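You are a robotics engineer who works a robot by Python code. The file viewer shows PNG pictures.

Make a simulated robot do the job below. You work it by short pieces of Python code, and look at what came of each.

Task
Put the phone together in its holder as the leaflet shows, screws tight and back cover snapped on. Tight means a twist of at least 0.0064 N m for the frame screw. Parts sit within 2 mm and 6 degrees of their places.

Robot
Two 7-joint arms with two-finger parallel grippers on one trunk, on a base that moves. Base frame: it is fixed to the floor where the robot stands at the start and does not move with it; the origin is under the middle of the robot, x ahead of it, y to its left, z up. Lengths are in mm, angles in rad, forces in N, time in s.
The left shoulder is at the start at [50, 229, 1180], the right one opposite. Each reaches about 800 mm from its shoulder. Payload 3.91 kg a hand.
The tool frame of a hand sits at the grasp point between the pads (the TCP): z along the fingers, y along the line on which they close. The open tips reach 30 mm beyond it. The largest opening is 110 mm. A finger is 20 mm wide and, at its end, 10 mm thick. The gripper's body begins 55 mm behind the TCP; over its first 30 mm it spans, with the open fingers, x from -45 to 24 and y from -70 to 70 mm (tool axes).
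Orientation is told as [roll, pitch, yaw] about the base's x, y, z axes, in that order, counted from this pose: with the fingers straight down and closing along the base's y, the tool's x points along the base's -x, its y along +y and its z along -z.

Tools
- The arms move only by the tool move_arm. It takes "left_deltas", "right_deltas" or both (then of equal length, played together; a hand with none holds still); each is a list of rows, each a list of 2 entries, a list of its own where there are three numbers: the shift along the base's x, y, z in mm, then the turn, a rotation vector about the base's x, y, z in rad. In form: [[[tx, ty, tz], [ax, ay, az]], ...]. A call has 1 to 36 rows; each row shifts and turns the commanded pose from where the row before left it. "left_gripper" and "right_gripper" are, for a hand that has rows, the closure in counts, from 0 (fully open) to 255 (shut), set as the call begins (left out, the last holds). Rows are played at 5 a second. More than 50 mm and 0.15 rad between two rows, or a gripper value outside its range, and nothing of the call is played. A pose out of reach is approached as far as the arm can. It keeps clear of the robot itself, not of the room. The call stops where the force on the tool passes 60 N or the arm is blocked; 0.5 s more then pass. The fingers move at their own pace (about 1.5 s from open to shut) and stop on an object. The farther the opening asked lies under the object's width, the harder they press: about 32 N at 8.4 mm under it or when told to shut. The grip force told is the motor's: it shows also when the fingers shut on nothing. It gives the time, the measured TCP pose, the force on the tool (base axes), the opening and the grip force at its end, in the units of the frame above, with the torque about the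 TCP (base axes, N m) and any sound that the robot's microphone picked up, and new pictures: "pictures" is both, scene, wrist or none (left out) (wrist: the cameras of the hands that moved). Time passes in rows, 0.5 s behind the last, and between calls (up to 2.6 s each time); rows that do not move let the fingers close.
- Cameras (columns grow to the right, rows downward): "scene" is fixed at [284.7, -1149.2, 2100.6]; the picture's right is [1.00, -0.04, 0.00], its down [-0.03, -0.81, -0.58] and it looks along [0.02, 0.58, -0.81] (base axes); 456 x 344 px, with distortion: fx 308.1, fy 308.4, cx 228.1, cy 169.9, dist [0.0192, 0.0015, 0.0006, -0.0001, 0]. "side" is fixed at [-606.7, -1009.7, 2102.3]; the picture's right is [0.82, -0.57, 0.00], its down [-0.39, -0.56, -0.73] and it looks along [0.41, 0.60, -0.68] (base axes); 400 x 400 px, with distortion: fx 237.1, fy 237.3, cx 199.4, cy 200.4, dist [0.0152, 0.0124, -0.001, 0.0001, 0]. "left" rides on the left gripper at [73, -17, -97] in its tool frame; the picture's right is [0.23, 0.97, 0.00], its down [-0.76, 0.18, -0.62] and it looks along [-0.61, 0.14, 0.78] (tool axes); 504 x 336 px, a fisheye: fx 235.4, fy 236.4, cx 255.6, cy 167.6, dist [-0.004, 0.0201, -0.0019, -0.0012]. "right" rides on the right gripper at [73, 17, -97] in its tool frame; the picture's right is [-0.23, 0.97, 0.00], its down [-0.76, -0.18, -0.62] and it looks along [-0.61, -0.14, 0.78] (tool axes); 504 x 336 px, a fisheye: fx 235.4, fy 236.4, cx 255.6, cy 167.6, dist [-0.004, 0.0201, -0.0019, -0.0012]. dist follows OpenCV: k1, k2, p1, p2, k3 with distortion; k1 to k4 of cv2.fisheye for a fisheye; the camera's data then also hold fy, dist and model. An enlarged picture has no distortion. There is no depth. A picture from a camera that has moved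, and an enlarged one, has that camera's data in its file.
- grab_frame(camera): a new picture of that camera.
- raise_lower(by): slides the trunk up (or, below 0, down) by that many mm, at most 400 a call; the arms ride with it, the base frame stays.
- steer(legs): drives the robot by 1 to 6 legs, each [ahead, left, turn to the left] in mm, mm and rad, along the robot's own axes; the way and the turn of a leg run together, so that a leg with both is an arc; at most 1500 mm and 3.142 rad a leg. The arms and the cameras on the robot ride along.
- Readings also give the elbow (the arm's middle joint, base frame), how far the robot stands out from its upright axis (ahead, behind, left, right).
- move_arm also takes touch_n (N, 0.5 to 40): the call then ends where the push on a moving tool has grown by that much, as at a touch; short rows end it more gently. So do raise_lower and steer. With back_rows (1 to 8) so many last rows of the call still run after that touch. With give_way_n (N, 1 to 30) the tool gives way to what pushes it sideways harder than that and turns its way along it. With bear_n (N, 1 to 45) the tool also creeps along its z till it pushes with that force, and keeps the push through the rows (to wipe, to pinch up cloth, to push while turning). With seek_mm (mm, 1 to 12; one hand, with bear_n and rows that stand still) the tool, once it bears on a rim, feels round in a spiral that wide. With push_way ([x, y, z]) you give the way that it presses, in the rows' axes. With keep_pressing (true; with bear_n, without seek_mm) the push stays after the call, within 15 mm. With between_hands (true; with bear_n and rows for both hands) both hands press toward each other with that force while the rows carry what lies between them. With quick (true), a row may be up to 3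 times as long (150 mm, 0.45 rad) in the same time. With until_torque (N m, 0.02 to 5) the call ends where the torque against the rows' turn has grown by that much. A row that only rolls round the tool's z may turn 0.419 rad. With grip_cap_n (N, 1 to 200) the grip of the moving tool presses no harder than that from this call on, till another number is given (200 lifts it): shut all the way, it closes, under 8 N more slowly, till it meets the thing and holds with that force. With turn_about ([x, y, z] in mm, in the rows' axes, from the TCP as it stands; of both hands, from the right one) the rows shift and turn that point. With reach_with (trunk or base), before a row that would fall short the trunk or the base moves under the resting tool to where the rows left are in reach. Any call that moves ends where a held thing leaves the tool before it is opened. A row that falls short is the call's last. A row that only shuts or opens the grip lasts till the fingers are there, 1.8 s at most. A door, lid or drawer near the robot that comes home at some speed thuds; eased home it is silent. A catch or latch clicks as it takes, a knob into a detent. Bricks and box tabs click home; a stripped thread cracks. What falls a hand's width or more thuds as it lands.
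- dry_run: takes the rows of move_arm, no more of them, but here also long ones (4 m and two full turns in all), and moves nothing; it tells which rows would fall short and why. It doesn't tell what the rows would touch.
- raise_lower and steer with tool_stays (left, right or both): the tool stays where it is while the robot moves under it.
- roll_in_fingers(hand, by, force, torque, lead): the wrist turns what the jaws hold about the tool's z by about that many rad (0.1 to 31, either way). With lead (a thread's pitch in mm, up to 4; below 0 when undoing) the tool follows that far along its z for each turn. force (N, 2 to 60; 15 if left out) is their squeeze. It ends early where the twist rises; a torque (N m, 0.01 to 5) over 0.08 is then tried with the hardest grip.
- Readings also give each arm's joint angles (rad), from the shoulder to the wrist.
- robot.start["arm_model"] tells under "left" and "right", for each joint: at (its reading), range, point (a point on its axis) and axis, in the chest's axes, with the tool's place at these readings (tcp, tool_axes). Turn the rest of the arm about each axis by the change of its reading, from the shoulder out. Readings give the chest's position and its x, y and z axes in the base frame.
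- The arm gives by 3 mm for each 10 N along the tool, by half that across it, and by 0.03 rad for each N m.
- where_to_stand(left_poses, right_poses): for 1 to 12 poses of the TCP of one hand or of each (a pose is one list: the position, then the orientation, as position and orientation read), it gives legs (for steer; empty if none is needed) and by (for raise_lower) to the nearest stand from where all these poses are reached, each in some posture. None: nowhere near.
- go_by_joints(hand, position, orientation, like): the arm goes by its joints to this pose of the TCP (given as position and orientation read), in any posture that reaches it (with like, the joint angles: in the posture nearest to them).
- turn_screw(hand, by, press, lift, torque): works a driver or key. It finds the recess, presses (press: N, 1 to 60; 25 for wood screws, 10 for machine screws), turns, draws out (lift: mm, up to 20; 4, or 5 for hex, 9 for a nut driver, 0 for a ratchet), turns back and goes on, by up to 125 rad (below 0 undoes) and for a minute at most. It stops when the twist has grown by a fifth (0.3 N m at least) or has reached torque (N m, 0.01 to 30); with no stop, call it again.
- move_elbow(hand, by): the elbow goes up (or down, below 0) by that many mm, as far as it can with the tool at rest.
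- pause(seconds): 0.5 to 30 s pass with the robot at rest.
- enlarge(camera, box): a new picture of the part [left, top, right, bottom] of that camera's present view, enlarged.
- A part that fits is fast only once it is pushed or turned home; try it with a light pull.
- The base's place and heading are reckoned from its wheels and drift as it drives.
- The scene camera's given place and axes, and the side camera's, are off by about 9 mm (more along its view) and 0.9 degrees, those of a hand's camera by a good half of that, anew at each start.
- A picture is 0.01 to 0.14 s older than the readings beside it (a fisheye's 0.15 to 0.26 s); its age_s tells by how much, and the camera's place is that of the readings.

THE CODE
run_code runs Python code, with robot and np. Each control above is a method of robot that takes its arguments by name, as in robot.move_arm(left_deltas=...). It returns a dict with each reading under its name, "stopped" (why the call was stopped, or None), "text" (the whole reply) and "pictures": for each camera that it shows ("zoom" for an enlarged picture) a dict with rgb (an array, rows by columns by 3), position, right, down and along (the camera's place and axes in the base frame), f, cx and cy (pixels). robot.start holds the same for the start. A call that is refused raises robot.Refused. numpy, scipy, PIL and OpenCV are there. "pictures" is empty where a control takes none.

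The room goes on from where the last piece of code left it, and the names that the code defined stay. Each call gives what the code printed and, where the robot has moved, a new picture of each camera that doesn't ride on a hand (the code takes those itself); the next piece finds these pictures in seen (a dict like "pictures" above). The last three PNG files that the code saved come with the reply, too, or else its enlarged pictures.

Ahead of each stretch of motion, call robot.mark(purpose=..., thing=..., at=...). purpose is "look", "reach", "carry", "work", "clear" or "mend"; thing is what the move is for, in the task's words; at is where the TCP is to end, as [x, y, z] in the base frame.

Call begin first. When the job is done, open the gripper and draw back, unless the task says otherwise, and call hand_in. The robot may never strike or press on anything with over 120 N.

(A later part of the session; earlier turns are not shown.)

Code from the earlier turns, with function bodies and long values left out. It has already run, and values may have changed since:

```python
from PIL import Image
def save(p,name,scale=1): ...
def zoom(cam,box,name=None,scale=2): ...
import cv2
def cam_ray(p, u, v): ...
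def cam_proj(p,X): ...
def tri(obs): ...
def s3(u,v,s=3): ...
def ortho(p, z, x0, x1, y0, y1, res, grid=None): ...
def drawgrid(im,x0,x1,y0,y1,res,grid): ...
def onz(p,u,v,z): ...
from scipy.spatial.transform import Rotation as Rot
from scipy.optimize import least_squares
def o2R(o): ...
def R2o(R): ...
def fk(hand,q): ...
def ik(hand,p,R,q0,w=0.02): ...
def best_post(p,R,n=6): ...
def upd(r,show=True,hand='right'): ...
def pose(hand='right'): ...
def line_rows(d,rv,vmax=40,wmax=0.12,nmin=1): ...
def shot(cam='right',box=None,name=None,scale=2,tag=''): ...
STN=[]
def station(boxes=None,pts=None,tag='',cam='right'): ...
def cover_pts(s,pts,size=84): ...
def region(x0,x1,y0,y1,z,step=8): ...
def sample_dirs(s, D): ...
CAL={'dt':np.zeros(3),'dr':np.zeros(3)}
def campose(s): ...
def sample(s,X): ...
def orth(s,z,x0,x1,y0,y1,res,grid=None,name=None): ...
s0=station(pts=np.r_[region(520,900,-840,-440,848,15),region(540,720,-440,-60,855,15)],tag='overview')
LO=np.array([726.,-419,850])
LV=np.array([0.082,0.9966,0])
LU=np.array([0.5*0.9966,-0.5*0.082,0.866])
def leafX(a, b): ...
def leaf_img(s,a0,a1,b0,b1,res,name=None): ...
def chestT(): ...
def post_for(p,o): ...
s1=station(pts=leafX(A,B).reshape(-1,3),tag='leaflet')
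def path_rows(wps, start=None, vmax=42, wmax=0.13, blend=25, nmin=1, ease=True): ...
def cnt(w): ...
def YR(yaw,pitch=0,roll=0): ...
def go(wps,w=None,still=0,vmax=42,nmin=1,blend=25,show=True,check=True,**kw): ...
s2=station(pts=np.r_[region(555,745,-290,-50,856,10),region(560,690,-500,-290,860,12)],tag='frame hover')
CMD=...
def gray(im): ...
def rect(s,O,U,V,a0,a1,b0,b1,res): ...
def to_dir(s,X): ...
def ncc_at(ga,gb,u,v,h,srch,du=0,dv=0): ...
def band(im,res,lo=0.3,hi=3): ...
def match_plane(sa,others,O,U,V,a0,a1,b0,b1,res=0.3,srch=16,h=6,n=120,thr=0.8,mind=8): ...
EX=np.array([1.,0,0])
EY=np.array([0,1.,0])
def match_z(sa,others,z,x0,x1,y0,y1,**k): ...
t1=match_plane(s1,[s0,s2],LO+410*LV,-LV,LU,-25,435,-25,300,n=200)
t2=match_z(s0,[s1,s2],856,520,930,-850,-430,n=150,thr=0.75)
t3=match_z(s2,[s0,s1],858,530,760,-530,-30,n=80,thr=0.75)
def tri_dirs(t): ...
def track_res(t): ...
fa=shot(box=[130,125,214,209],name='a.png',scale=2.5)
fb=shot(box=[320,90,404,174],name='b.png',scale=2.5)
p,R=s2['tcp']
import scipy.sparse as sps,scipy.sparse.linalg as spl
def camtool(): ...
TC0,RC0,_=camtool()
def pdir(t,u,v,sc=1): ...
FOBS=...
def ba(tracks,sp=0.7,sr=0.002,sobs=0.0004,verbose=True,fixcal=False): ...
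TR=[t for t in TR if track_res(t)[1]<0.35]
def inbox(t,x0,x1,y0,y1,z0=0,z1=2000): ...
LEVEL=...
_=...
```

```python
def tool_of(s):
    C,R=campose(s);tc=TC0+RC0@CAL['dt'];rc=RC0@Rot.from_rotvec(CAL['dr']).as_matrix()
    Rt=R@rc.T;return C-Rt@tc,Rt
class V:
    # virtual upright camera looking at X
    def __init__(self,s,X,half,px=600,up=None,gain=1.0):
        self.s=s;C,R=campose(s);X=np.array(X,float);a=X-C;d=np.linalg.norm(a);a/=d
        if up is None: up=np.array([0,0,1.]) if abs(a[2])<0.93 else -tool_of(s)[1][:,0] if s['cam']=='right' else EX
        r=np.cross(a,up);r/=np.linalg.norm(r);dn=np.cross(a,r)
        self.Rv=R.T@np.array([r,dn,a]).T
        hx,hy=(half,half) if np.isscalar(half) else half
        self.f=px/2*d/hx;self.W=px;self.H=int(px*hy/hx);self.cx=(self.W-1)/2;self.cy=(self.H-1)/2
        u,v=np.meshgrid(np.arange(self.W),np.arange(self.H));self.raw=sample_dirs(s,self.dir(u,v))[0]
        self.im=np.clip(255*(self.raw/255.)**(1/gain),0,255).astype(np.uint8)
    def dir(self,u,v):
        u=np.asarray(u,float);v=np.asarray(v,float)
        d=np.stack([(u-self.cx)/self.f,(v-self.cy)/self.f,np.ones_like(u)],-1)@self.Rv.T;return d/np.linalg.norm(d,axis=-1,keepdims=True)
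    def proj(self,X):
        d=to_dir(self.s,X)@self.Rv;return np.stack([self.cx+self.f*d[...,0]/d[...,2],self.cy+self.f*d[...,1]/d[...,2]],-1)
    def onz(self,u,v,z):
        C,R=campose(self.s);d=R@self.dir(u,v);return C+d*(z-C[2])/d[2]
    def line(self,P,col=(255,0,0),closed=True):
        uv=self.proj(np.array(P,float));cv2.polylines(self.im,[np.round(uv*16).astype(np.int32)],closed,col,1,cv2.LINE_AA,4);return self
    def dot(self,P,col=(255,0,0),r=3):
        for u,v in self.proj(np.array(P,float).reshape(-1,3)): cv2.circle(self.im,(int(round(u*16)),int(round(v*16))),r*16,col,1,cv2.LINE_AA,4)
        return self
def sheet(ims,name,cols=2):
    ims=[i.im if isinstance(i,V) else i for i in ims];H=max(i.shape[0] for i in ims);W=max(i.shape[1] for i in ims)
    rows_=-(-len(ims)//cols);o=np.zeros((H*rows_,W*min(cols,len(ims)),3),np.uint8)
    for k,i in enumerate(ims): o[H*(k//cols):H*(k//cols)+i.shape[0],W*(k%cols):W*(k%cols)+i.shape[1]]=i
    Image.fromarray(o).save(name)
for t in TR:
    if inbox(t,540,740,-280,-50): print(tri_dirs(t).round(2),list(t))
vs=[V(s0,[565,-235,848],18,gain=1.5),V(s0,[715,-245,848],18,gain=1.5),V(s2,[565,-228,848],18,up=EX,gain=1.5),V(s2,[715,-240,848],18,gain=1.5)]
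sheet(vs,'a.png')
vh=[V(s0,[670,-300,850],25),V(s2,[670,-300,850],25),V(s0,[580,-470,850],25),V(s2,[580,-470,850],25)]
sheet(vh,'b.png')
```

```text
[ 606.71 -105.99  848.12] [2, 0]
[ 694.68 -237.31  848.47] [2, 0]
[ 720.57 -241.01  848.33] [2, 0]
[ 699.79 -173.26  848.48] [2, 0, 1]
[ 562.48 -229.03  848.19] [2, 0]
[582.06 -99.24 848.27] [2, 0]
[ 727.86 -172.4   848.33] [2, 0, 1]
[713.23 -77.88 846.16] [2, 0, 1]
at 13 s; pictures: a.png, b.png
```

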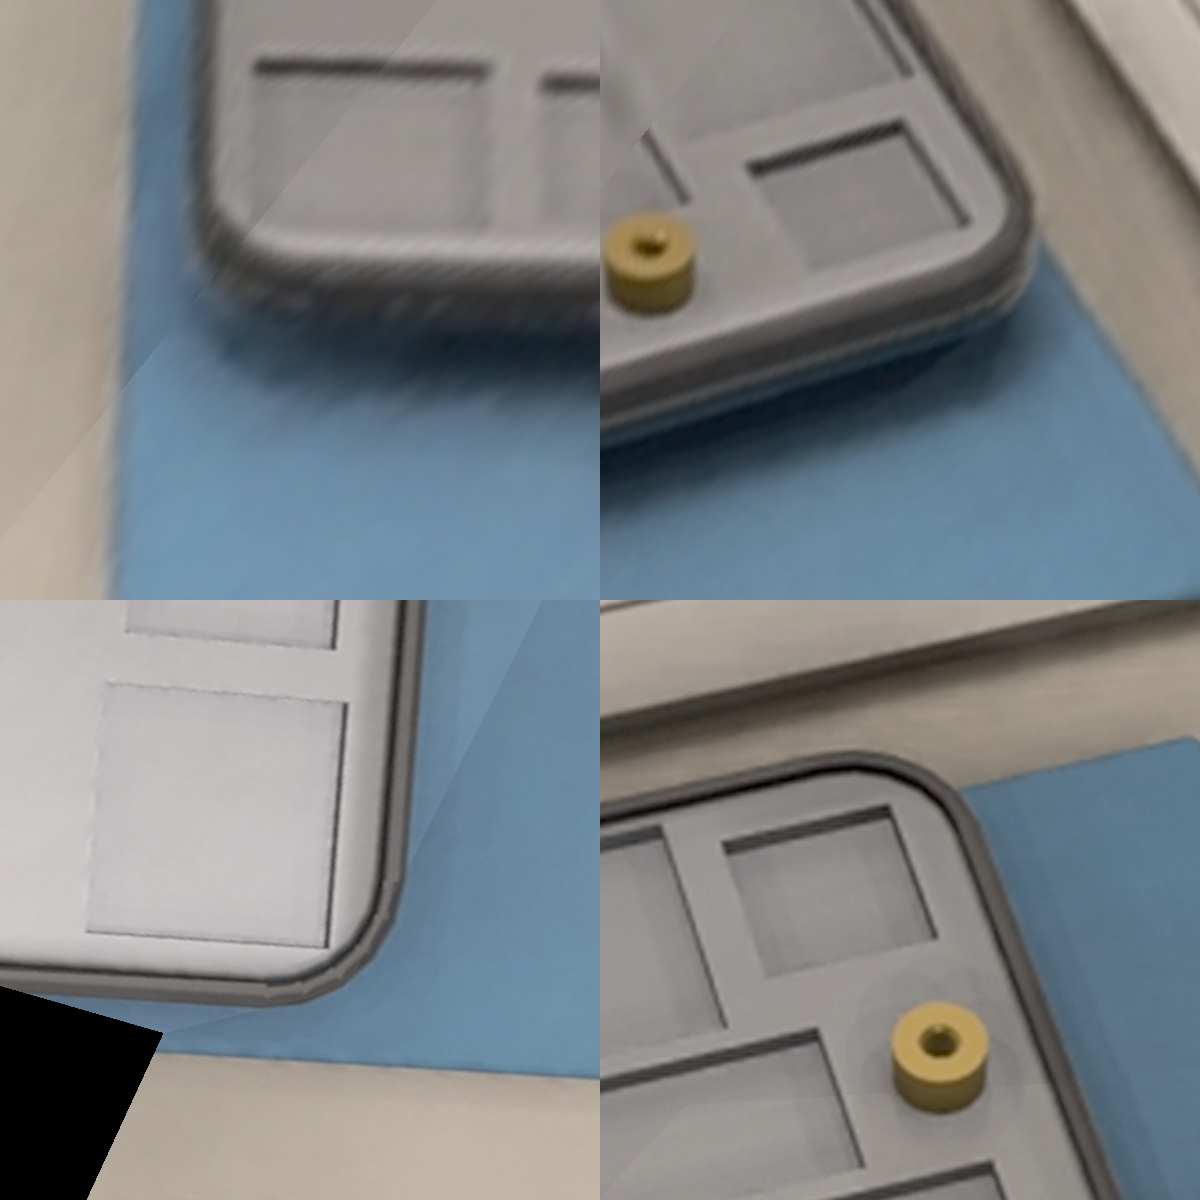

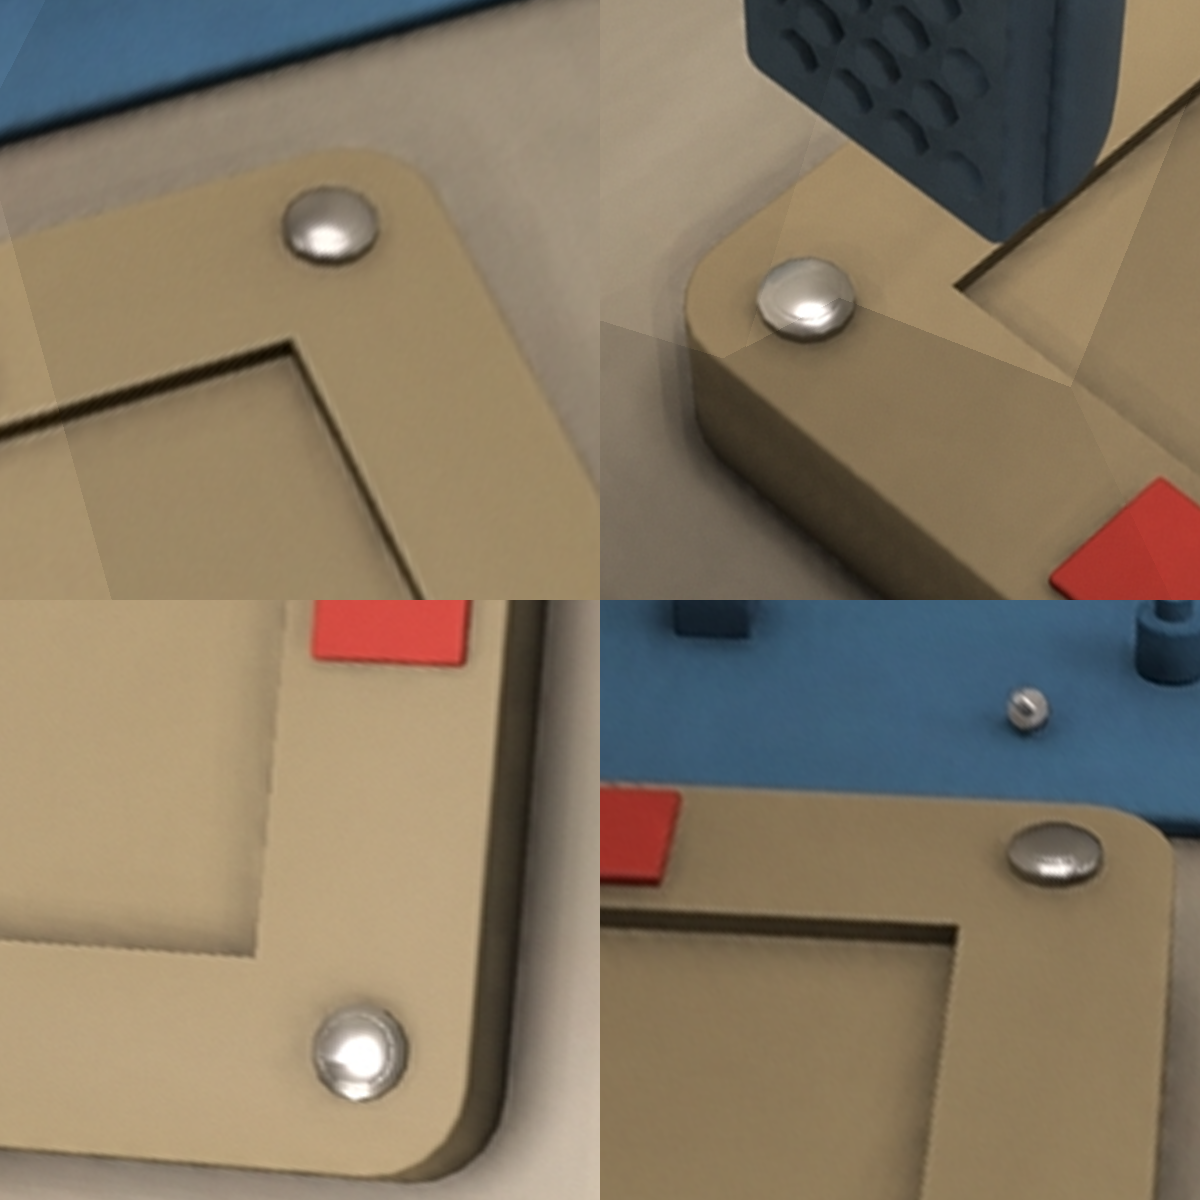

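```python
def T2(*obs,add=None):
    t={o[0].s['id']:o[0].dir(o[1],o[2]) for o in obs};X,e=track_res(t)
    if add is not None: add.append(t)
    return X.round(2),round(e,2)
def zalong(v,u,vv,X):
    # height at which the pixel's ray passes nearest the vertical through X
    C,R=campose(v.s);d=R@v.dir(u,vv);k=((X[:2]-C[:2])@d[:2])/(d[:2]@d[:2]);return round((C+k*d)[2],2)
a=T2((vs[1],305,120),(vs[3],124,243));print(a,zalong(vs[3],128,254,a[0]),zalong(vs[1],303,132,a[0]))
print(T2((vs[1],370,222),(vs[3],290,205)),T2((vs[1],147,163),(vs[3],168,377)))
print('post',T2((vs[1],51,243),(vs[3],340,441)))
print('cam pocket',T2((vs[0],253,58),(vs[2],87,331)),T2((vs[0],490,64),(vs[2],105,84)))
a=T2((vh[0],292,340),(vh[1],355,287));print('rec',a,zalong(vh[0],289,355,a[0]))
a=T2((vh[2],256,357),(vh[3],359,326));print('rec',a,zalong(vh[3],356,344,a[0]))
orth(s2,848.9,555,740,-255,-150,0.14,None,'a.png');orth(s0,850.3,565,690,-495,-275,0.16,None,'b.png');
```

```text
(array([ 722.63, -231.48,  848.37]), np.float64(0.13)) 847.04 847.51
(array([ 721.5 , -241.8 ,  848.74]), np.float64(0.12)) (array([ 712.17, -230.57,  848.64]), np.float64(0.12))
post (array([ 702.09, -237.53,  852.14]), np.float64(0.12))
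cam pocket (array([ 563.36, -215.03,  848.9 ]), np.float64(0.04)) (array([ 577.93, -216.19,  848.61]), np.float64(0.05))
rec (array([ 667.32, -303.88,  850.17]), np.float64(0.12)) 848.36
rec (array([ 575.14, -466.29,  850.01]), np.float64(0.1)) 848.16
at 13 s; pictures: a.png, b.png
```

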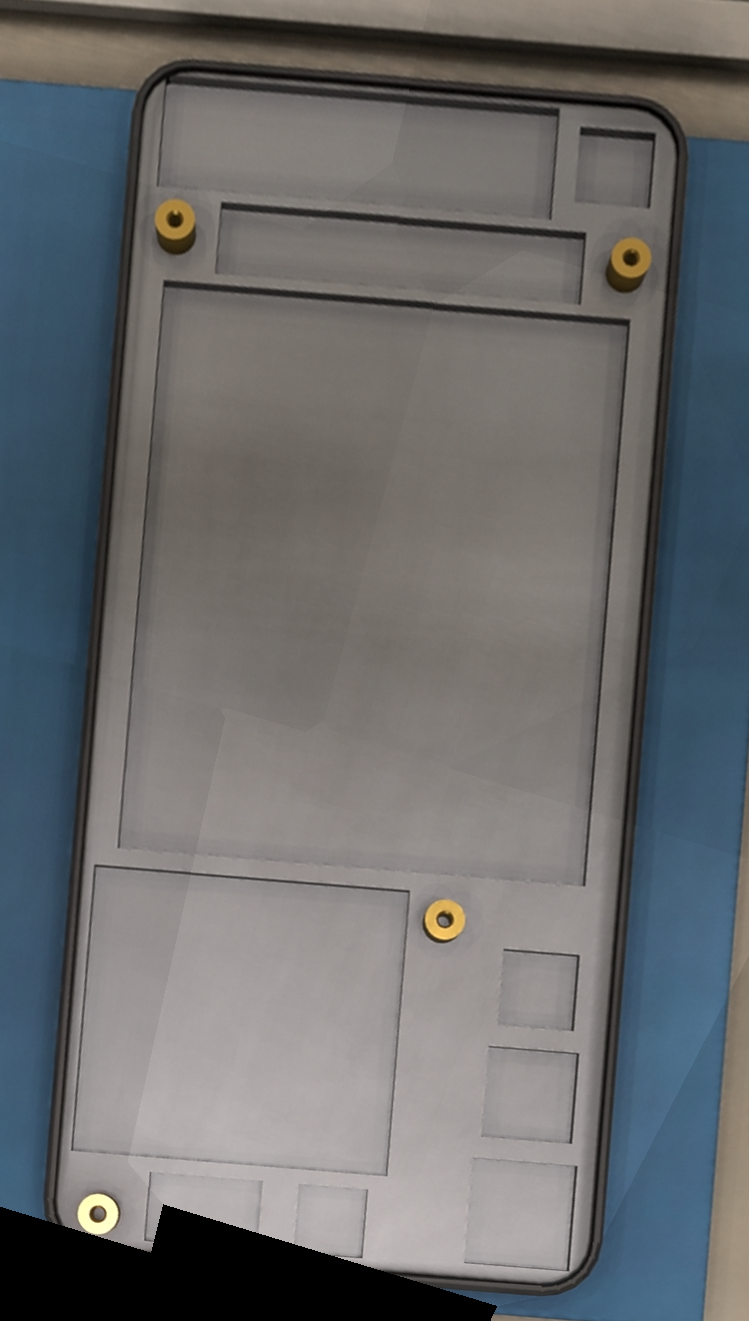

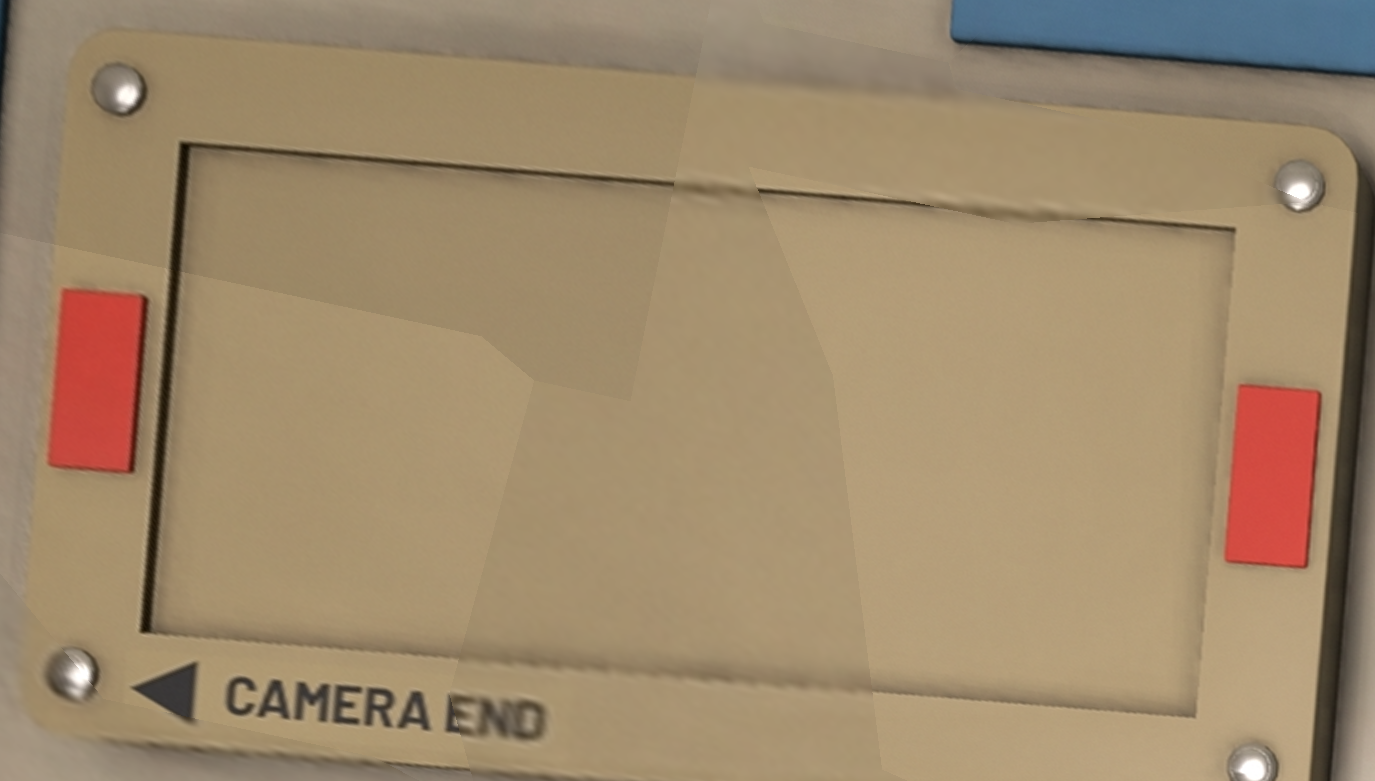

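```python
def Rz(a): return Rot.from_rotvec([0,0,a]).as_matrix()
class Fr:
    def __init__(s,p,yaw=0,R=None): s.p=np.array(p,float);s.R=Rz(yaw) if R is None else R
    def __call__(s,*a):
        X=np.array(a[0] if len(a)==1 else a,float);return X@s.R.T+s.p
    def inv(s,X): return (np.array(X,float)-s.p)@s.R
    @property
    def yaw(s): return np.arctan2(s.R[1,0],s.R[0,0])
    def __repr__(s): return 'Fr(%s, yaw %.4f, up %s)'%(s.p.round(2),s.yaw,s.R[:2,2].round(4))
def lorth(s,F,z,x0,x1,y0,y1,res,grid=None,name=None,gain=1.0):
    # local ortho: up=+X, left=+Y
    xs=x1-res*np.arange(int(round((x1-x0)/res))); ys=y1-res*np.arange(int(round((y1-y0)/res)))
    X,Y=np.meshgrid(xs,ys,indexing='ij')
    im,m=sample(s,F(np.stack([X,Y,np.full_like(X,z,dtype=float)],-1)))
    if gain!=1: im=np.clip(255*(im/255.)**(1/gain),0,255).astype(np.uint8)
    if grid: im=ticks(im,x0,x1,y0,y1,res,grid)
    if name: Image.fromarray(im).save(name)
    return im
def ticks(im,x0,x1,y0,y1,res,grid):
    im=im.copy()
    gx=np.arange(np.ceil(x0/grid)*grid,x1,grid);gy=np.arange(np.ceil(y0/grid)*grid,y1,grid)
    for x in gx:
        r=int(round((x1-x)/res)); cv2.putText(im,'%g'%x,(2,r+4),0,0.4,(255,255,0),1)
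        for y in gy:
            c=int(round((y1-y)/res));im[max(r-2,0):r+3,c:c+1]=(255,255,0);im[r:r+1,max(c-2,0):c+3]=(255,255,0)
    for y in gy:
        c=int(round((y1-y)/res)); cv2.putText(im,'%g'%y,(c-8,12),0,0.4,(255,255,0),1)
    return im
from scipy.ndimage import gaussian_filter1d as gf1
def profile(s,F,z,axis,c,lo,hi,w=1.5,step=0.02):
    # colour across the line {axis}=c, averaged from lo to hi along the other axis
    o=np.arange(-w,w+step/2,step)+c;t=np.linspace(lo,hi,max(12,int((hi-lo)/0.12)))
    O,T_=np.meshgrid(o,t);P=np.stack([O,T_,np.full_like(O,z)] if axis==0 else [T_,O,np.full_like(O,z)],-1)
    return o,sample(s,F(P))[0].astype(float).mean(0)
def edges(s,F,z,axis,c,lo,hi,w=1.5,n=3,sig=2.5,rel=0.2):
    o,pr=profile(s,F,z,axis,c,lo,hi,w);g=gf1(pr,sig,axis=0,order=1,mode='nearest');m=np.linalg.norm(g,axis=1)
    k=[i for i in range(1,len(o)-1) if m[i]>=m[i-1] and m[i]>m[i+1] and m[i]>rel*m.max()];k=sorted(sorted(k,key=lambda i:-m[i])[:n])
    return [(round(float(o[i]+0.02*0.5*(m[i-1]-m[i+1])/(m[i-1]-2*m[i]+m[i+1])),2),round(float(m[i]*np.sign(g[i].sum())),1)) for i in k]
F0=Fr([644.5,-203.7,848.6],np.pi/2-0.083)
lorth(s2,F0,0,-42,42,-88,88,0.125,10,'a.png',gain=1.2)
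for c in(-38.2,38.2):
    for lo,hi in((-70,-50),(-10,10),(45,65)): print('frame X',c,lo,edges(s2,F0,0.5,0,c,lo,hi,2))
for c in(-84,84):
    for lo,hi in((-28,-18),(18,28)): print('frame Y',c,lo,edges(s2,F0,0.5,1,c,lo,hi,2),edges(s0,F0,0.5,1,c,lo,hi,2))
H0=Fr([621.2,-385.1,850.1],-0.082)
for c in(-39.2,39.2):
    for lo,hi in((-80,-60),(60,80)): print('rec X',c,lo,edges(s0,H0,0,0,c,lo,hi,1.5),edges(s2,H0,0,0,c,lo,hi,1.5))
for c in(-84.6,84.6):
    for lo,hi in((-35,-20),(20,35)): print('rec Y',c,lo,edges(s0,H0,0,1,c,lo,hi,1.5),edges(s2,H0,0,1,c,lo,hi,1.5))
```

```text
frame X -38.2 -70 [(-36.33, -2.7)]
frame X -38.2 -10 [(-39.04, -0.8), (-36.61, -2.9), (-36.25, 0.9)]
frame X -38.2 45 [(-36.84, -4.9), (-36.32, 3.0)]
frame X 38.2 -70 [(37.51, 1.3), (40.08, -6.2)]
frame X 38.2 -10 [(39.85, -5.2)]
frame X 38.2 45 [(37.95, -11.0), (38.25, 11.5), (39.67, -6.8)]
frame Y -84 -28 [(-84.57, -4.1), (-83.56, -3.7), (-82.74, 6.1)] [(-84.82, -2.4), (-83.85, -1.3), (-82.99, 3.8)]
frame Y -84 18 [(-84.62, -4.8), (-82.81, 6.5), (-82.12, -4.4)] [(-84.41, -1.3), (-84.3, -1.3), (-82.13, 0.7)]
frame Y 84 -28 [(82.08, -7.3), (82.38, 8.6), (83.82, 5.5)] [(82.13, -2.3), (83.66, 1.3)]
frame Y 84 18 [(82.07, -1.8)] [(82.21, -2.0), (83.82, 1.5)]
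rec X -39.2 -80 [(-39.23, -4.4), (-38.75, 0.9)] [(-39.38, -3.1), (-38.78, 0.6)]
rec X -39.2 60 [(-39.45, -2.9), (-38.83, 0.7)] [(-39.46, -4.3)]
rec X 39.2 -80 [(38.91, -5.1), (39.53, 6.1)] [(38.36, -2.5), (39.43, 4.3)]
rec X 39.2 60 [(38.77, -4.4), (39.48, 5.9)] [(38.45, -6.2), (39.5, 4.1)]
rec Y -84.6 -35 [(-84.65, -1.7), (-84.11, 0.4)] [(-84.66, -3.7)]
rec Y -84.6 20 [(-84.61, -1.4)] [(-84.22, -4.3)]
rec Y 84.6 -35 [(83.35, -4.8), (84.98, 6.1)] [(84.45, 2.0)]
rec Y 84.6 20 [(83.39, -4.6), (85.01, 5.6)] [(83.77, -0.4), (84.73, 1.8)]
at 13 s; pictures: a.png
```

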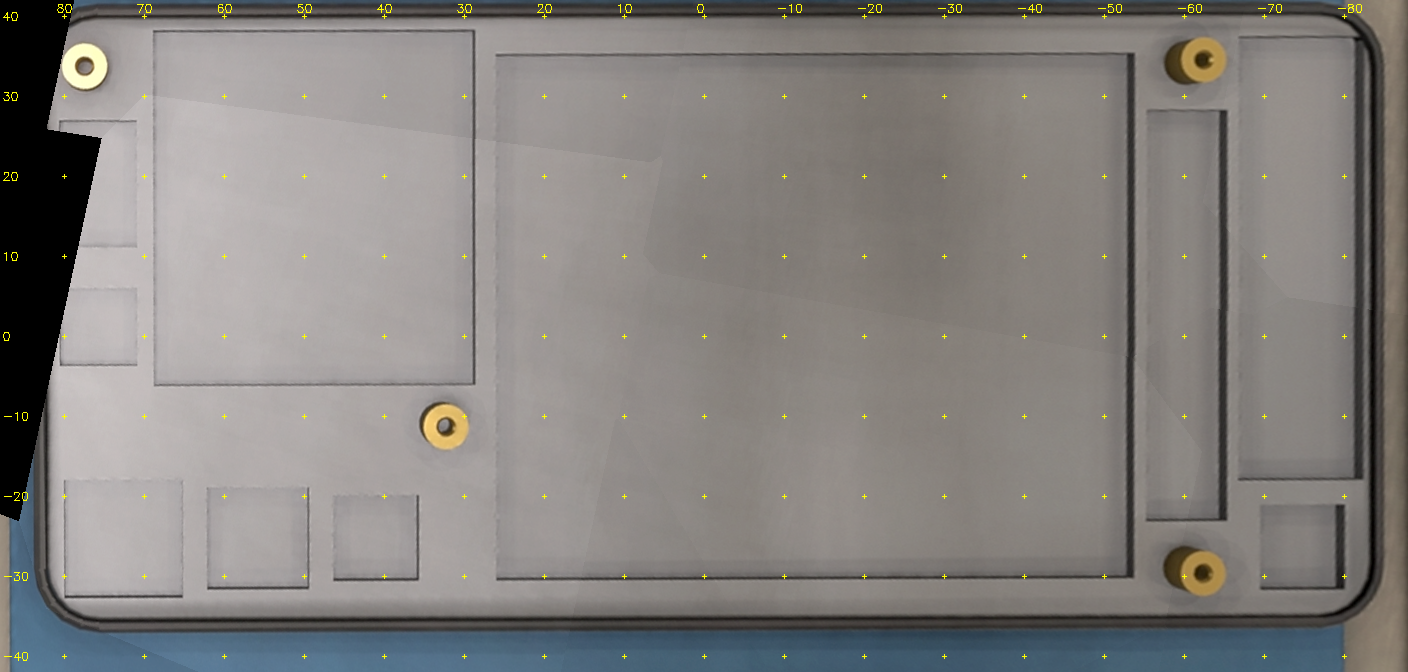

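```python
F0=Fr(F0(2.5,-0.3,0),F0.yaw-0.0040)
for c in(-39,39):
    for lo,hi in((-70,-50),(-10,10),(45,65)): print('frame X',c,lo,edges(s2,F0,0.3,0,c,lo,hi,2,n=4))
PK0={'main':(-8.5,35.7,29,69.2),'batt':(-32.8,32.8,-53.3,26.3),'spk':(-25.6,25.8,-65,-55),'sub':(-20.5,35,-82,-66.5),'motor':(-34,-23.5,-79.8,-69.2),
'gold':(-35,-20.3,65.5,80.3),'silver':(-34,-21.3,49.7,62.4),'black':(-33,-22.3,36,46.7),'front':(-6,3.5,71.3,80.9),'ear':(8.7,24.5,71.3,80.9)}
for k,(x0,x1,y0,y1) in PK0.items():
    ym=(y0+1,min(y1-1,y0+4)) if k in('ear','front') else (y0+1,y1-1)
    print(k,'x0',edges(s2,F0,0,0,x0,*ym,0.9,n=2),'x1',edges(s2,F0,0,0,x1,*ym,0.9,n=2),'y0',edges(s2,F0,0,1,y0,x0+1,x1-1,1.3,n=2),'y1',edges(s2,F0,0,1,y1,x0+1,x0+4 if k=='front' else x1-1,0.9,n=2))
def circle_fit(s,F,z,cx,cy,r,w=0.6,sign=-1,a0=0,a1=360,ch=None,it=2):
    for _ in range(it):
        an=np.radians(np.arange(a0,a1,5));rr=np.arange(max(r-w,0.05),r+w,0.02);A_,R_=np.meshgrid(an,rr,indexing='ij')
        im=sample(s,F(np.stack([cx+R_*np.cos(A_),cy+R_*np.sin(A_),np.full_like(A_,z)],-1)))[0].astype(float)
        g=gf1(im,3,axis=1,order=1,mode='nearest')
        m=np.linalg.norm(g,axis=2) if ch is None else sign*(g@np.array(ch,float))
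        ri=rr[m.argmax(1)];px=cx+ri*np.cos(an);py=cy+ri*np.sin(an)
        q=least_squares(lambda v:np.hypot(px-v[0],py-v[1])-v[2],[cx,cy,r],loss='cauchy',f_scale=0.05);cx,cy,r=q.x
    return np.round([cx,cy,r,np.median(np.abs(q.fun))],3)
for k,(x_,y_) in {'A':(31.2,77.4),'B':(-13.5,32.9),'C':(31.9,-60.2),'D':(-31.6,-60.2)}.items():
    print(k,circle_fit(s2,F0,3.5,x_,y_,2.8,ch=[1,1,0],w=0.8),circle_fit(s2,F0,3.5,x_,y_,1.1,ch=[1,1,0],sign=1),circle_fit(s0,F0,3.5,x_,y_,2.8,ch=[1,1,0],w=0.8))
```

```text
frame X -39 -70 [(-38.64, -2.6), (-38.12, 1.1), (-37.47, -3.1), (-37.09, 4.9)]
frame X -39 -10 [(-39.16, -2.8), (-38.65, 1.8), (-37.93, -3.6), (-37.45, 4.8)]
frame X -39 45 [(-39.61, -4.7), (-39.08, 2.8), (-38.37, -5.1), (-37.75, 6.2)]
frame X 39 -70 [(37.85, -6.2), (38.27, 3.1), (38.94, -1.4), (39.47, 2.1)]
frame X 39 -10 [(37.36, -5.1), (37.89, 3.2), (38.49, -1.6), (39.13, 1.8)]
frame X 39 45 [(37.1, -6.1), (37.5, 5.9), (38.19, -3.0), (38.84, 3.3)]
main x0 [(-8.89, -7.9), (-8.57, 4.8)] x1 [(35.32, -9.1), (35.64, 9.3)] y0 [(29.0, -11.7), (29.34, 10.4)] y1 [(68.91, -2.2), (69.28, 4.7)]
batt x0 [(-32.91, -4.9), (-32.31, 2.7)] x1 [(32.57, -2.4), (33.01, 4.1)] y0 [(-53.45, -7.7), (-52.51, 6.4)] y1 [(25.87, -0.3), (26.4, 1.3)]
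spk x0 [(-25.36, -8.8), (-25.02, 5.8)] x1 [(25.81, -3.0), (26.13, 6.0)] y0 [(-65.06, -7.4), (-64.02, 6.5)] y1 [(-55.48, -0.2), (-54.95, 1.1)]
sub x0 [(-20.2, -7.7), (-19.85, 4.7)] x1 [(35.06, -5.3), (35.38, 6.1)] y0 [(-82.82, 6.0), (-80.92, 5.4)] y1 [(-66.42, 1.0), (-65.65, 0.2)]
motor x0 [(-33.86, -9.0), (-33.49, 6.2)] x1 [(-23.2, 2.3)] y0 [(-79.86, -6.4), (-78.72, 5.7)] y1 [(-69.78, -0.4), (-69.27, 1.7)]
gold x0 [(-35.47, -16.7), (-35.14, 14.2)] x1 [(-20.69, 1.4)] y0 [(65.34, -4.5), (65.57, 2.6)] y1 [(80.05, -7.4), (80.26, 12.4)]
silver x0 [(-34.34, -15.0), (-34.0, 12.4)] x1 [(-21.59, 1.4)] y0 [(49.58, -11.8), (49.84, 10.1)] y1 [(61.92, -1.4), (62.4, 4.2)]
black x0 [(-33.21, -13.7), (-32.87, 11.1)] x1 [(-22.5, 1.6)] y0 [(35.87, -13.8), (36.17, 12.2)] y1 [(46.09, -0.6), (46.61, 2.4)]
front x0 [(-6.49, -12.1), (-6.22, 8.1)] x1 [(2.94, -1.1), (3.27, 2.8)] y0 [(71.19, -2.4), (71.47, 0.9)] y1 [(81.12, -10.7), (81.26, -9.9)]
ear x0 [(8.34, -4.1), (8.66, 1.7)] x1 [(23.99, -8.9), (24.24, 10.8)] y0 [(71.31, -2.1), (71.6, 0.5)] y1 [(80.88, -0.4), (81.1, 0.6)]
A [30.575 77.767  2.787  0.016] [30.567 77.763  1.181  0.009] [30.92  77.74   2.742  0.09 ]
B [-13.554  33.177   2.751   0.015] [-13.539  33.177   1.194   0.015] [-13.827  33.493   2.557   0.258]
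C [ 31.917 -59.71    2.754   0.02 ] [ 31.908 -59.748   1.162   0.024] [ 31.313 -59.106   2.633   0.161]
D [-31.187 -59.896   2.741   0.017] [-31.19  -59.935   1.161   0.023] [-31.15  -59.927   2.74    0.109]
at 13 s; pictures: none, as the robot has not moved
```

```python
F0=Fr(F0(0,0,0),F0.yaw+0.0069)
def rot_(x,y): 
    v=Rz(-0.0069)@np.array([x,y,0]);return v[:2]
POST={k:rot_(*v) for k,v in {'A':(30.57,77.765),'B':(-13.545,33.177),'C':(31.912,-59.73),'D':(-31.19,-59.915)}.items()}
raw={'main':(-8.85,35.55,29.03,69.2),'batt':(-32.88,32.92,-53.45,26.4),'spk':(-25.33,26.05,-65.06,-54.95),'sub':(-20.17,35.3,-82.0,-66.42),'motor':(-33.84,-23.2,-79.86,-69.27),
'gold':(-35.44,-20.69,65.4,80.2),'silver':(-34.31,-21.59,49.63,62.38),'black':(-33.18,-22.5,35.92,46.6),'front':(-6.45,3.25,71.25,81.0),'ear':(8.4,24.17,71.35,81.1)}
PK={}
for k,(x0,x1,y0,y1) in raw.items():
    c=rot_((x0+x1)/2,(y0+y1)/2);PK[k]=(c[0],c[1],x1-x0,y1-y0);print(k,np.round(PK[k],2))
print(POST,F0)
def rectpts(cx,cy,w,h,z): return np.array([[cx+a*w/2,cy+b*h/2,z] for a,b in((-1,-1),(1,-1),(1,1),(-1,1))])
META={}
def meta(t): return META.setdefault(id(t),{'alive':True,'h':4.0,'t':t})
def on_leaf(X): return X[2]>845 and X[1]>-425 and X[0]>722-0.082*(-419-X[1]) and abs((X-LO)@np.cross(LV,LU))<14 and X[2]>853
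def visible(s,X):
    # crude test against the gripper's body and fingers, in tool axes
    p,R=tool_of(s);C=campose(s)[0];c=R.T@(C-p);x=R.T@(np.asarray(X)-p)
    for z in(-55,-70,-85):
        if x[2]>z:
            q=c+(x-c)*(z-c[2])/(x[2]-c[2])
            if q[0]<26 and abs(q[1])<74: return False
    for z in np.arange(-55,31,5):
        if x[2]>z:
            q=c+(x-c)*(z-c[2])/(x[2]-c[2]);th=12 if z>5 else 20
            if abs(q[0])<13 and s['w']/2-2<abs(q[1])<s['w']/2+th+2: return False
    uv=cam_proj(s['full'],X);return x[2]>-50 and 8<uv[0]<496 and 8<uv[1]<328 and np.hypot(uv[0]-255.6,uv[1]-167.6)<265
def patch(s,X,U,V_,h,res):
    n=int(round(h/res));a=np.arange(-n,n+1)*res;A_,B_=np.meshgrid(a,-a)
    return sample(s,X+A_[...,None]*U+B_[...,None]*V_)
def match_lm(s,t,srch,thr=0.85):
    X=tri_dirs(t) if 'X' not in meta(t) else meta(t)['X'];h=meta(t)['h'];C=campose(s)[0];d=(X-C)/np.linalg.norm(X-C)
    def sc(i):
        Ci=campose(STN[i])[0];return np.arccos(np.clip(d@(X-Ci)/np.linalg.norm(X-Ci),-1,1))+0.0007*np.linalg.norm(X-Ci)+(0.1 if i not in meta(t).get('orig',t) else 0)
    i=min([i for i in t if i!=s['id']],key=sc);sr=STN[i];Cr,Rr=campose(sr)
    U,V_=(-LV,LU) if on_leaf(X) else (-EY,EX);N=np.cross(U,V_)
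    dr=Rr@t[i];Xr=Cr+dr*((X-Cr)@N)/(dr@N)
    dist=max(np.linalg.norm(X-Cr),np.linalg.norm(X-C));res=dist/1800;h=max(h,dist/70)
    ia,ma=patch(sr,Xr,U,V_,h+2,res);ib,mb=patch(s,Xr,U,V_,h+2+srch,res)
    if not mb[mb.shape[0]//2,mb.shape[1]//2]: return None
    ga=band(ia,res,dist/1400,h/3);gb=band(ib,res,dist/1400,h/3);pad=(gb.shape[0]-ga.shape[0])//2
    ga=cv2.copyMakeBorder(ga,pad,pad,pad,pad,cv2.BORDER_CONSTANT);c=gb.shape[0]//2
    m=ncc_at(ga,gb,c,c,int(h/res),int(srch/res))
    if m is None or m[2]<thr or m[2]-m[3]<0.03: return None
    return to_dir(s,Xr+(m[0]-c)*res*U-(m[1]-c)*res*V_)
def set_e(s,e):
    Re=Rot.from_rotvec(e[3:]*1e-3).as_matrix();P0=s['tcp'][0]
    s['e']=e;s['Cb']=P0+e[:3]+Re@(s['C']+s['R']@CAL['dt']-P0);s['Rb']=Re@s['R']@Rot.from_rotvec(CAL['dr']).as_matrix()
def pnp(s,Xs,Ds,sobs=0.0005):
    Xs=np.array(Xs);Ds=np.array(Ds)
    def f(e):
        set_e(s,e);r=(to_dir(s,Xs)-Ds)/sobs;n=np.linalg.norm(r,axis=1,keepdims=True)+1e-9
        return np.r_[(r*np.sqrt(4*np.log1p(n**2/4))/n).ravel(),e[:3]/1.2,e[3:]/3.5]
    def f2(e):
        set_e(s,e);return np.r_[((to_dir(s,Xs)-Ds)/sobs/10).ravel(),e[:3]/1.2,e[3:]/3.5]
    q=least_squares(f2,np.zeros(6),loss='soft_l1');q=least_squares(f,q.x);set_e(s,q.x)
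    sd=np.sqrt(np.diag(np.linalg.inv(q.jac.T@q.jac)))
    return np.linalg.norm(to_dir(s,Xs)-Ds,axis=1)/sobs,sd
def localize(s,maxd=330,nmax=70,show=True):
    C=campose(s)[0];cand=[]
    for t in TR:
        t.pop(s['id'],None)
        if len(t)<2 and 'X' not in meta(t) or not meta(t)['alive']: continue
        X=tri_dirs(t) if 'X' not in meta(t) else meta(t)['X']
        if np.linalg.norm(X-C)<maxd and visible(s,X): cand.append((np.linalg.norm(X-C)+(100 if on_leaf(X) else 0),X,t))
    cand=sorted(cand,key=lambda c:c[0])[:nmax]
    cover_pts(s,[c[1]+o for c in cand for o in([5,5,0],[-5,5,0],[5,-5,0],[-5,-5,0])])
    for srch in(4.0,1.2):
        got=[(X,match_lm(s,t,srch),t) for _,X,t in cand];got=[g for g in got if g[1] is not None]
        if len(got)<3: print('few landmarks',len(got));return
        r,sd=pnp(s,[g[0] for g in got],[g[1] for g in got])
    for g,e in zip(got,r):
        meta(g[2]).setdefault('orig',list(g[2]))
        if e<3.5: g[2][s['id']]=g[1]
    p,R=tool_of(s)
    if show: print('st',s['id'],'lm %d/%d inl %d med %.2f'%(len(got),len(cand),(r<3.5).sum(),np.median(r)),'e',s['e'].round(2),'sd',sd.round(2),'\n   tool',p.round(2),R2o(R).round(4))
for s in STN: print(tool_of(s)[0],R2o(tool_of(s)[1]),s['tcp'][0],R2o(s['tcp'][1]))
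print(CMD['p'],R2o(CMD['R']))
```

```text
main [13.69 49.02 44.4  40.17]
batt [ -0.07 -13.52  65.8   79.85]
spk [ -0.05 -60.01  51.38  10.11]
sub [  7.05 -74.26  55.47  15.58]
motor [-29.03 -74.37  10.64  10.59]
gold [-27.56  72.99  14.75  14.8 ]
silver [-27.56  56.2   12.72  12.75]
black [-27.55  41.45  10.68  10.68]
front [-1.07 76.13  9.7   9.75]
ear [16.81 76.11 15.77  9.75]
{'A': array([31.106, 77.552]), 'B': array([-13.316,  33.27 ]), 'C': array([ 31.499, -59.949]), 'D': array([-31.603, -59.698])} Fr([ 645.01 -201.23  848.6 ], yaw 1.4907, up [0. 0.])
[ 617.577 -576.349 1084.758] [-0.001  0.004  0.011] [ 619.  -576.7 1084.1] [0.003 0.001 0.01 ]
[ 690.835 -310.116 1043.85 ] [ 0.008 -0.598 -0.083] [ 689.9 -310.2 1045.1] [ 0.005 -0.599 -0.082]
[ 648.431 -211.137  951.383] [-0.005 -0.001 -0.073] [ 647.8 -210.7  950.8] [-0.006  0.003 -0.076]
[ 647.1 -211.8  949.9] [-0.004 -0.001 -0.078]
at 13 s; pictures: none, as the robot has not moved
```

```python
EST={'p':tool_of(s2)[0],'R':tool_of(s2)[1]}
def est(): return EST['p'].copy(),EST['R'].copy()
def run_rows(rows,w=None,show=True,**kw):
    if w is not None: kw['right_gripper']=int(round(cnt(w)))
    while rows:
        a=pose();r=upd(robot.move_arm(right_deltas=rows[:36],**kw),show);b=pose()
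        if r['stopped'] or any(k in kw for k in('bear_n','give_way_n','turn_about')):
            EST['p']=EST['p']+b[0]-a[0];EST['R']=b[1]@a[1].T@EST['R'];break
        for d,v in rows[:36]: EST['p']=EST['p']+d;EST['R']=Rot.from_rotvec(v).as_matrix()@EST['R']
        rows=rows[36:]
    return r
ZR=[[0,0,0],[0,0,0]]
def go(wps,w=None,still=0,vmax=42,nmin=1,blend=25,show=True,check=True,pre=0,wmax=0.13,**kw):
    rows=path_rows(wps,start=est(),vmax=vmax,nmin=nmin,blend=blend,wmax=wmax)
    if check and len(rows)>3:
        t=robot.dry_run(right_deltas=rows[:36])['text']
        if 'every row' not in t: print('DRY:',t);raise RuntimeError('reach')
    return run_rows([ZR]*pre+rows+[ZR]*still,w,show,**kw)
def look(tag='',pts=None,**k):
    s=station(tag=tag,pts=pts);localize(s,**k)
    p,R=tool_of(s);print('   vs expected',(p-EST['p']).round(2),(Rot.from_matrix(R@EST['R'].T).as_rotvec()*1e3).round(1))
    EST['p'],EST['R']=p,R;return s
# more landmarks round the frame, from the hover view
new=match_z(s2,[s0],848.6,555,735,-250,-60,res=0.15,srch=1.5,h=3.5,n=60,thr=0.8,mind=6)+match_z(s2,[s0],850.1,565,690,-495,-275,res=0.2,srch=1.5,h=4,n=40,thr=0.85,mind=7)
new=[t for t in new if track_res(t)[1]<0.15 and min(np.linalg.norm(tri_dirs(t)-tri_dirs(u)) for u in TR)>3];print(len(new));TR+=new
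yawF=F0.yaw-np.pi/2
robot.mark(purpose='reach',thing='frame',at=[645,-201.2,876.3])
go([(F0(0,0,35),YR(yawF))],w=90,vmax=25)
s3_=look('frame pre',pts=F0(region(-42,42,-86,60,0,10)))
save(s3_['full'],'a.png',2)
```

```text
12
t 13.9 stop None | p [641.7, -202.3, 882.3] o [0.001, -0.002, -0.085] F [0.6, 0.8, -0.1] M [-0.01, 0.0, -0.01] w 90.0 g 0.0
    ["right joints allow a turn about the tool's z of: [4.712, -1.571]"]
st 3 lm 26/27 inl 26 med 0.79 e [ 1.67  1.7  -0.56 -4.96  3.44  3.7 ] sd [0.03 0.05 0.04 0.48 0.67 0.19] 
   tool [ 643.46 -201.77  881.15] [-0.003 -0.    -0.082]
   vs expected [-1.54 -0.53 -2.45] [-3.   0.2 -2.3]
at 14 s; pictures: scene, side, a.png
```

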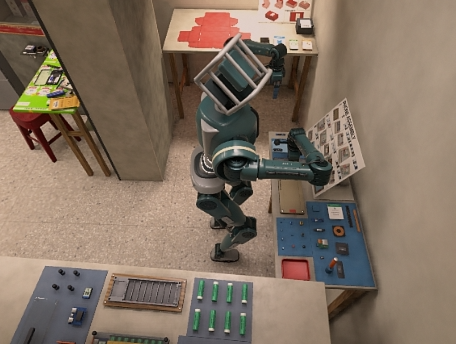

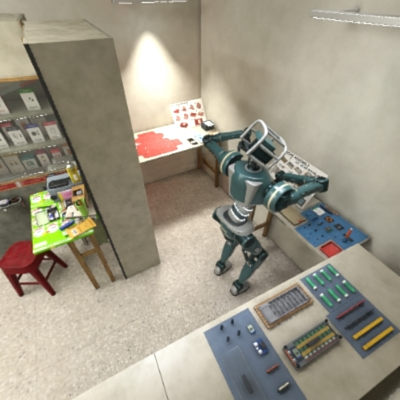

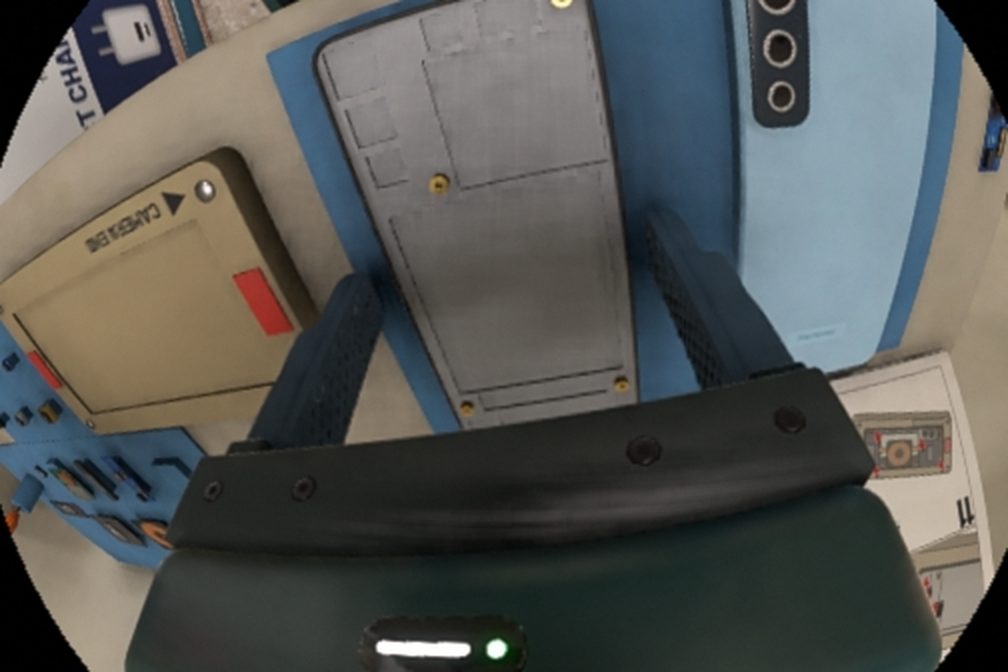

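```python
x=ba(TR,sp=1.0,sr=0.003)
def tool_fr(s):
    p,R=tool_of(s);return Fr(p,R=R)
Tf=tool_fr(s3_);print(Tf.p)
cover_pts(s3_,Tf([[a,b*45,30] for a in(-14,0,14) for b in(-1.2,-0.8,0.8,1.2)]))
def fingers(v,s,w=None,col=(0,255,0)):
    T_=tool_fr(s);w=s['w'] if w is None else w
    for sg in(-1,1):
        y=sg*(w/2+0.4);v.line(T_([[9.7,y,10],[9.7,y,30],[-9.7,y,30],[-9.7,y,10]]),col,False);v.line(T_([[9.7,y,30],[9.7,sg*(w/2+10),30]]),col,False)
    return v
va=fingers(V(s3_,Tf(0,-43,30),18,gain=1.6),s3_);vb=fingers(V(s3_,Tf(0,43,30),18,gain=1.6),s3_)
vc=V(s0,F0(-39,0,0),10,gain=1.5);vd=V(s1,F0(-39,-78,0),12,gain=1.5)
for v in(vc,vd):
    for z in(0.8,-3.6): v.line(F0([[-39.1,-70,z],[-39.1,0,z]]),closed=False)
sheet([va,vb,vc,vd],'a.png')
```

```text
it 17 cal [ 2.237  1.092 -2.286  1.198  1.809 -5.031  0.01   0.002] 
 sd [0.399 0.482 0.746 3.139 2.323 1.108 0.086 0.271] res pct [0.226 0.803 1.853] finger 0.57
 st 0 overview [-2.08  0.26  0.49 -2.42  2.78  2.05] n 152
 st 1 leaflet [ 0.59  0.37 -0.91  1.85  1.54 -0.2 ] n 138
 st 2 frame hover [ 0.17 -1.45  0.76  2.1  -6.39  1.4 ] n 46
 st 3 frame pre [ 1.32  0.83 -0.34 -3.76  2.3   3.15] n 26
[ 643.107 -202.636  881.37 ]
at 14 s; pictures: a.png
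```

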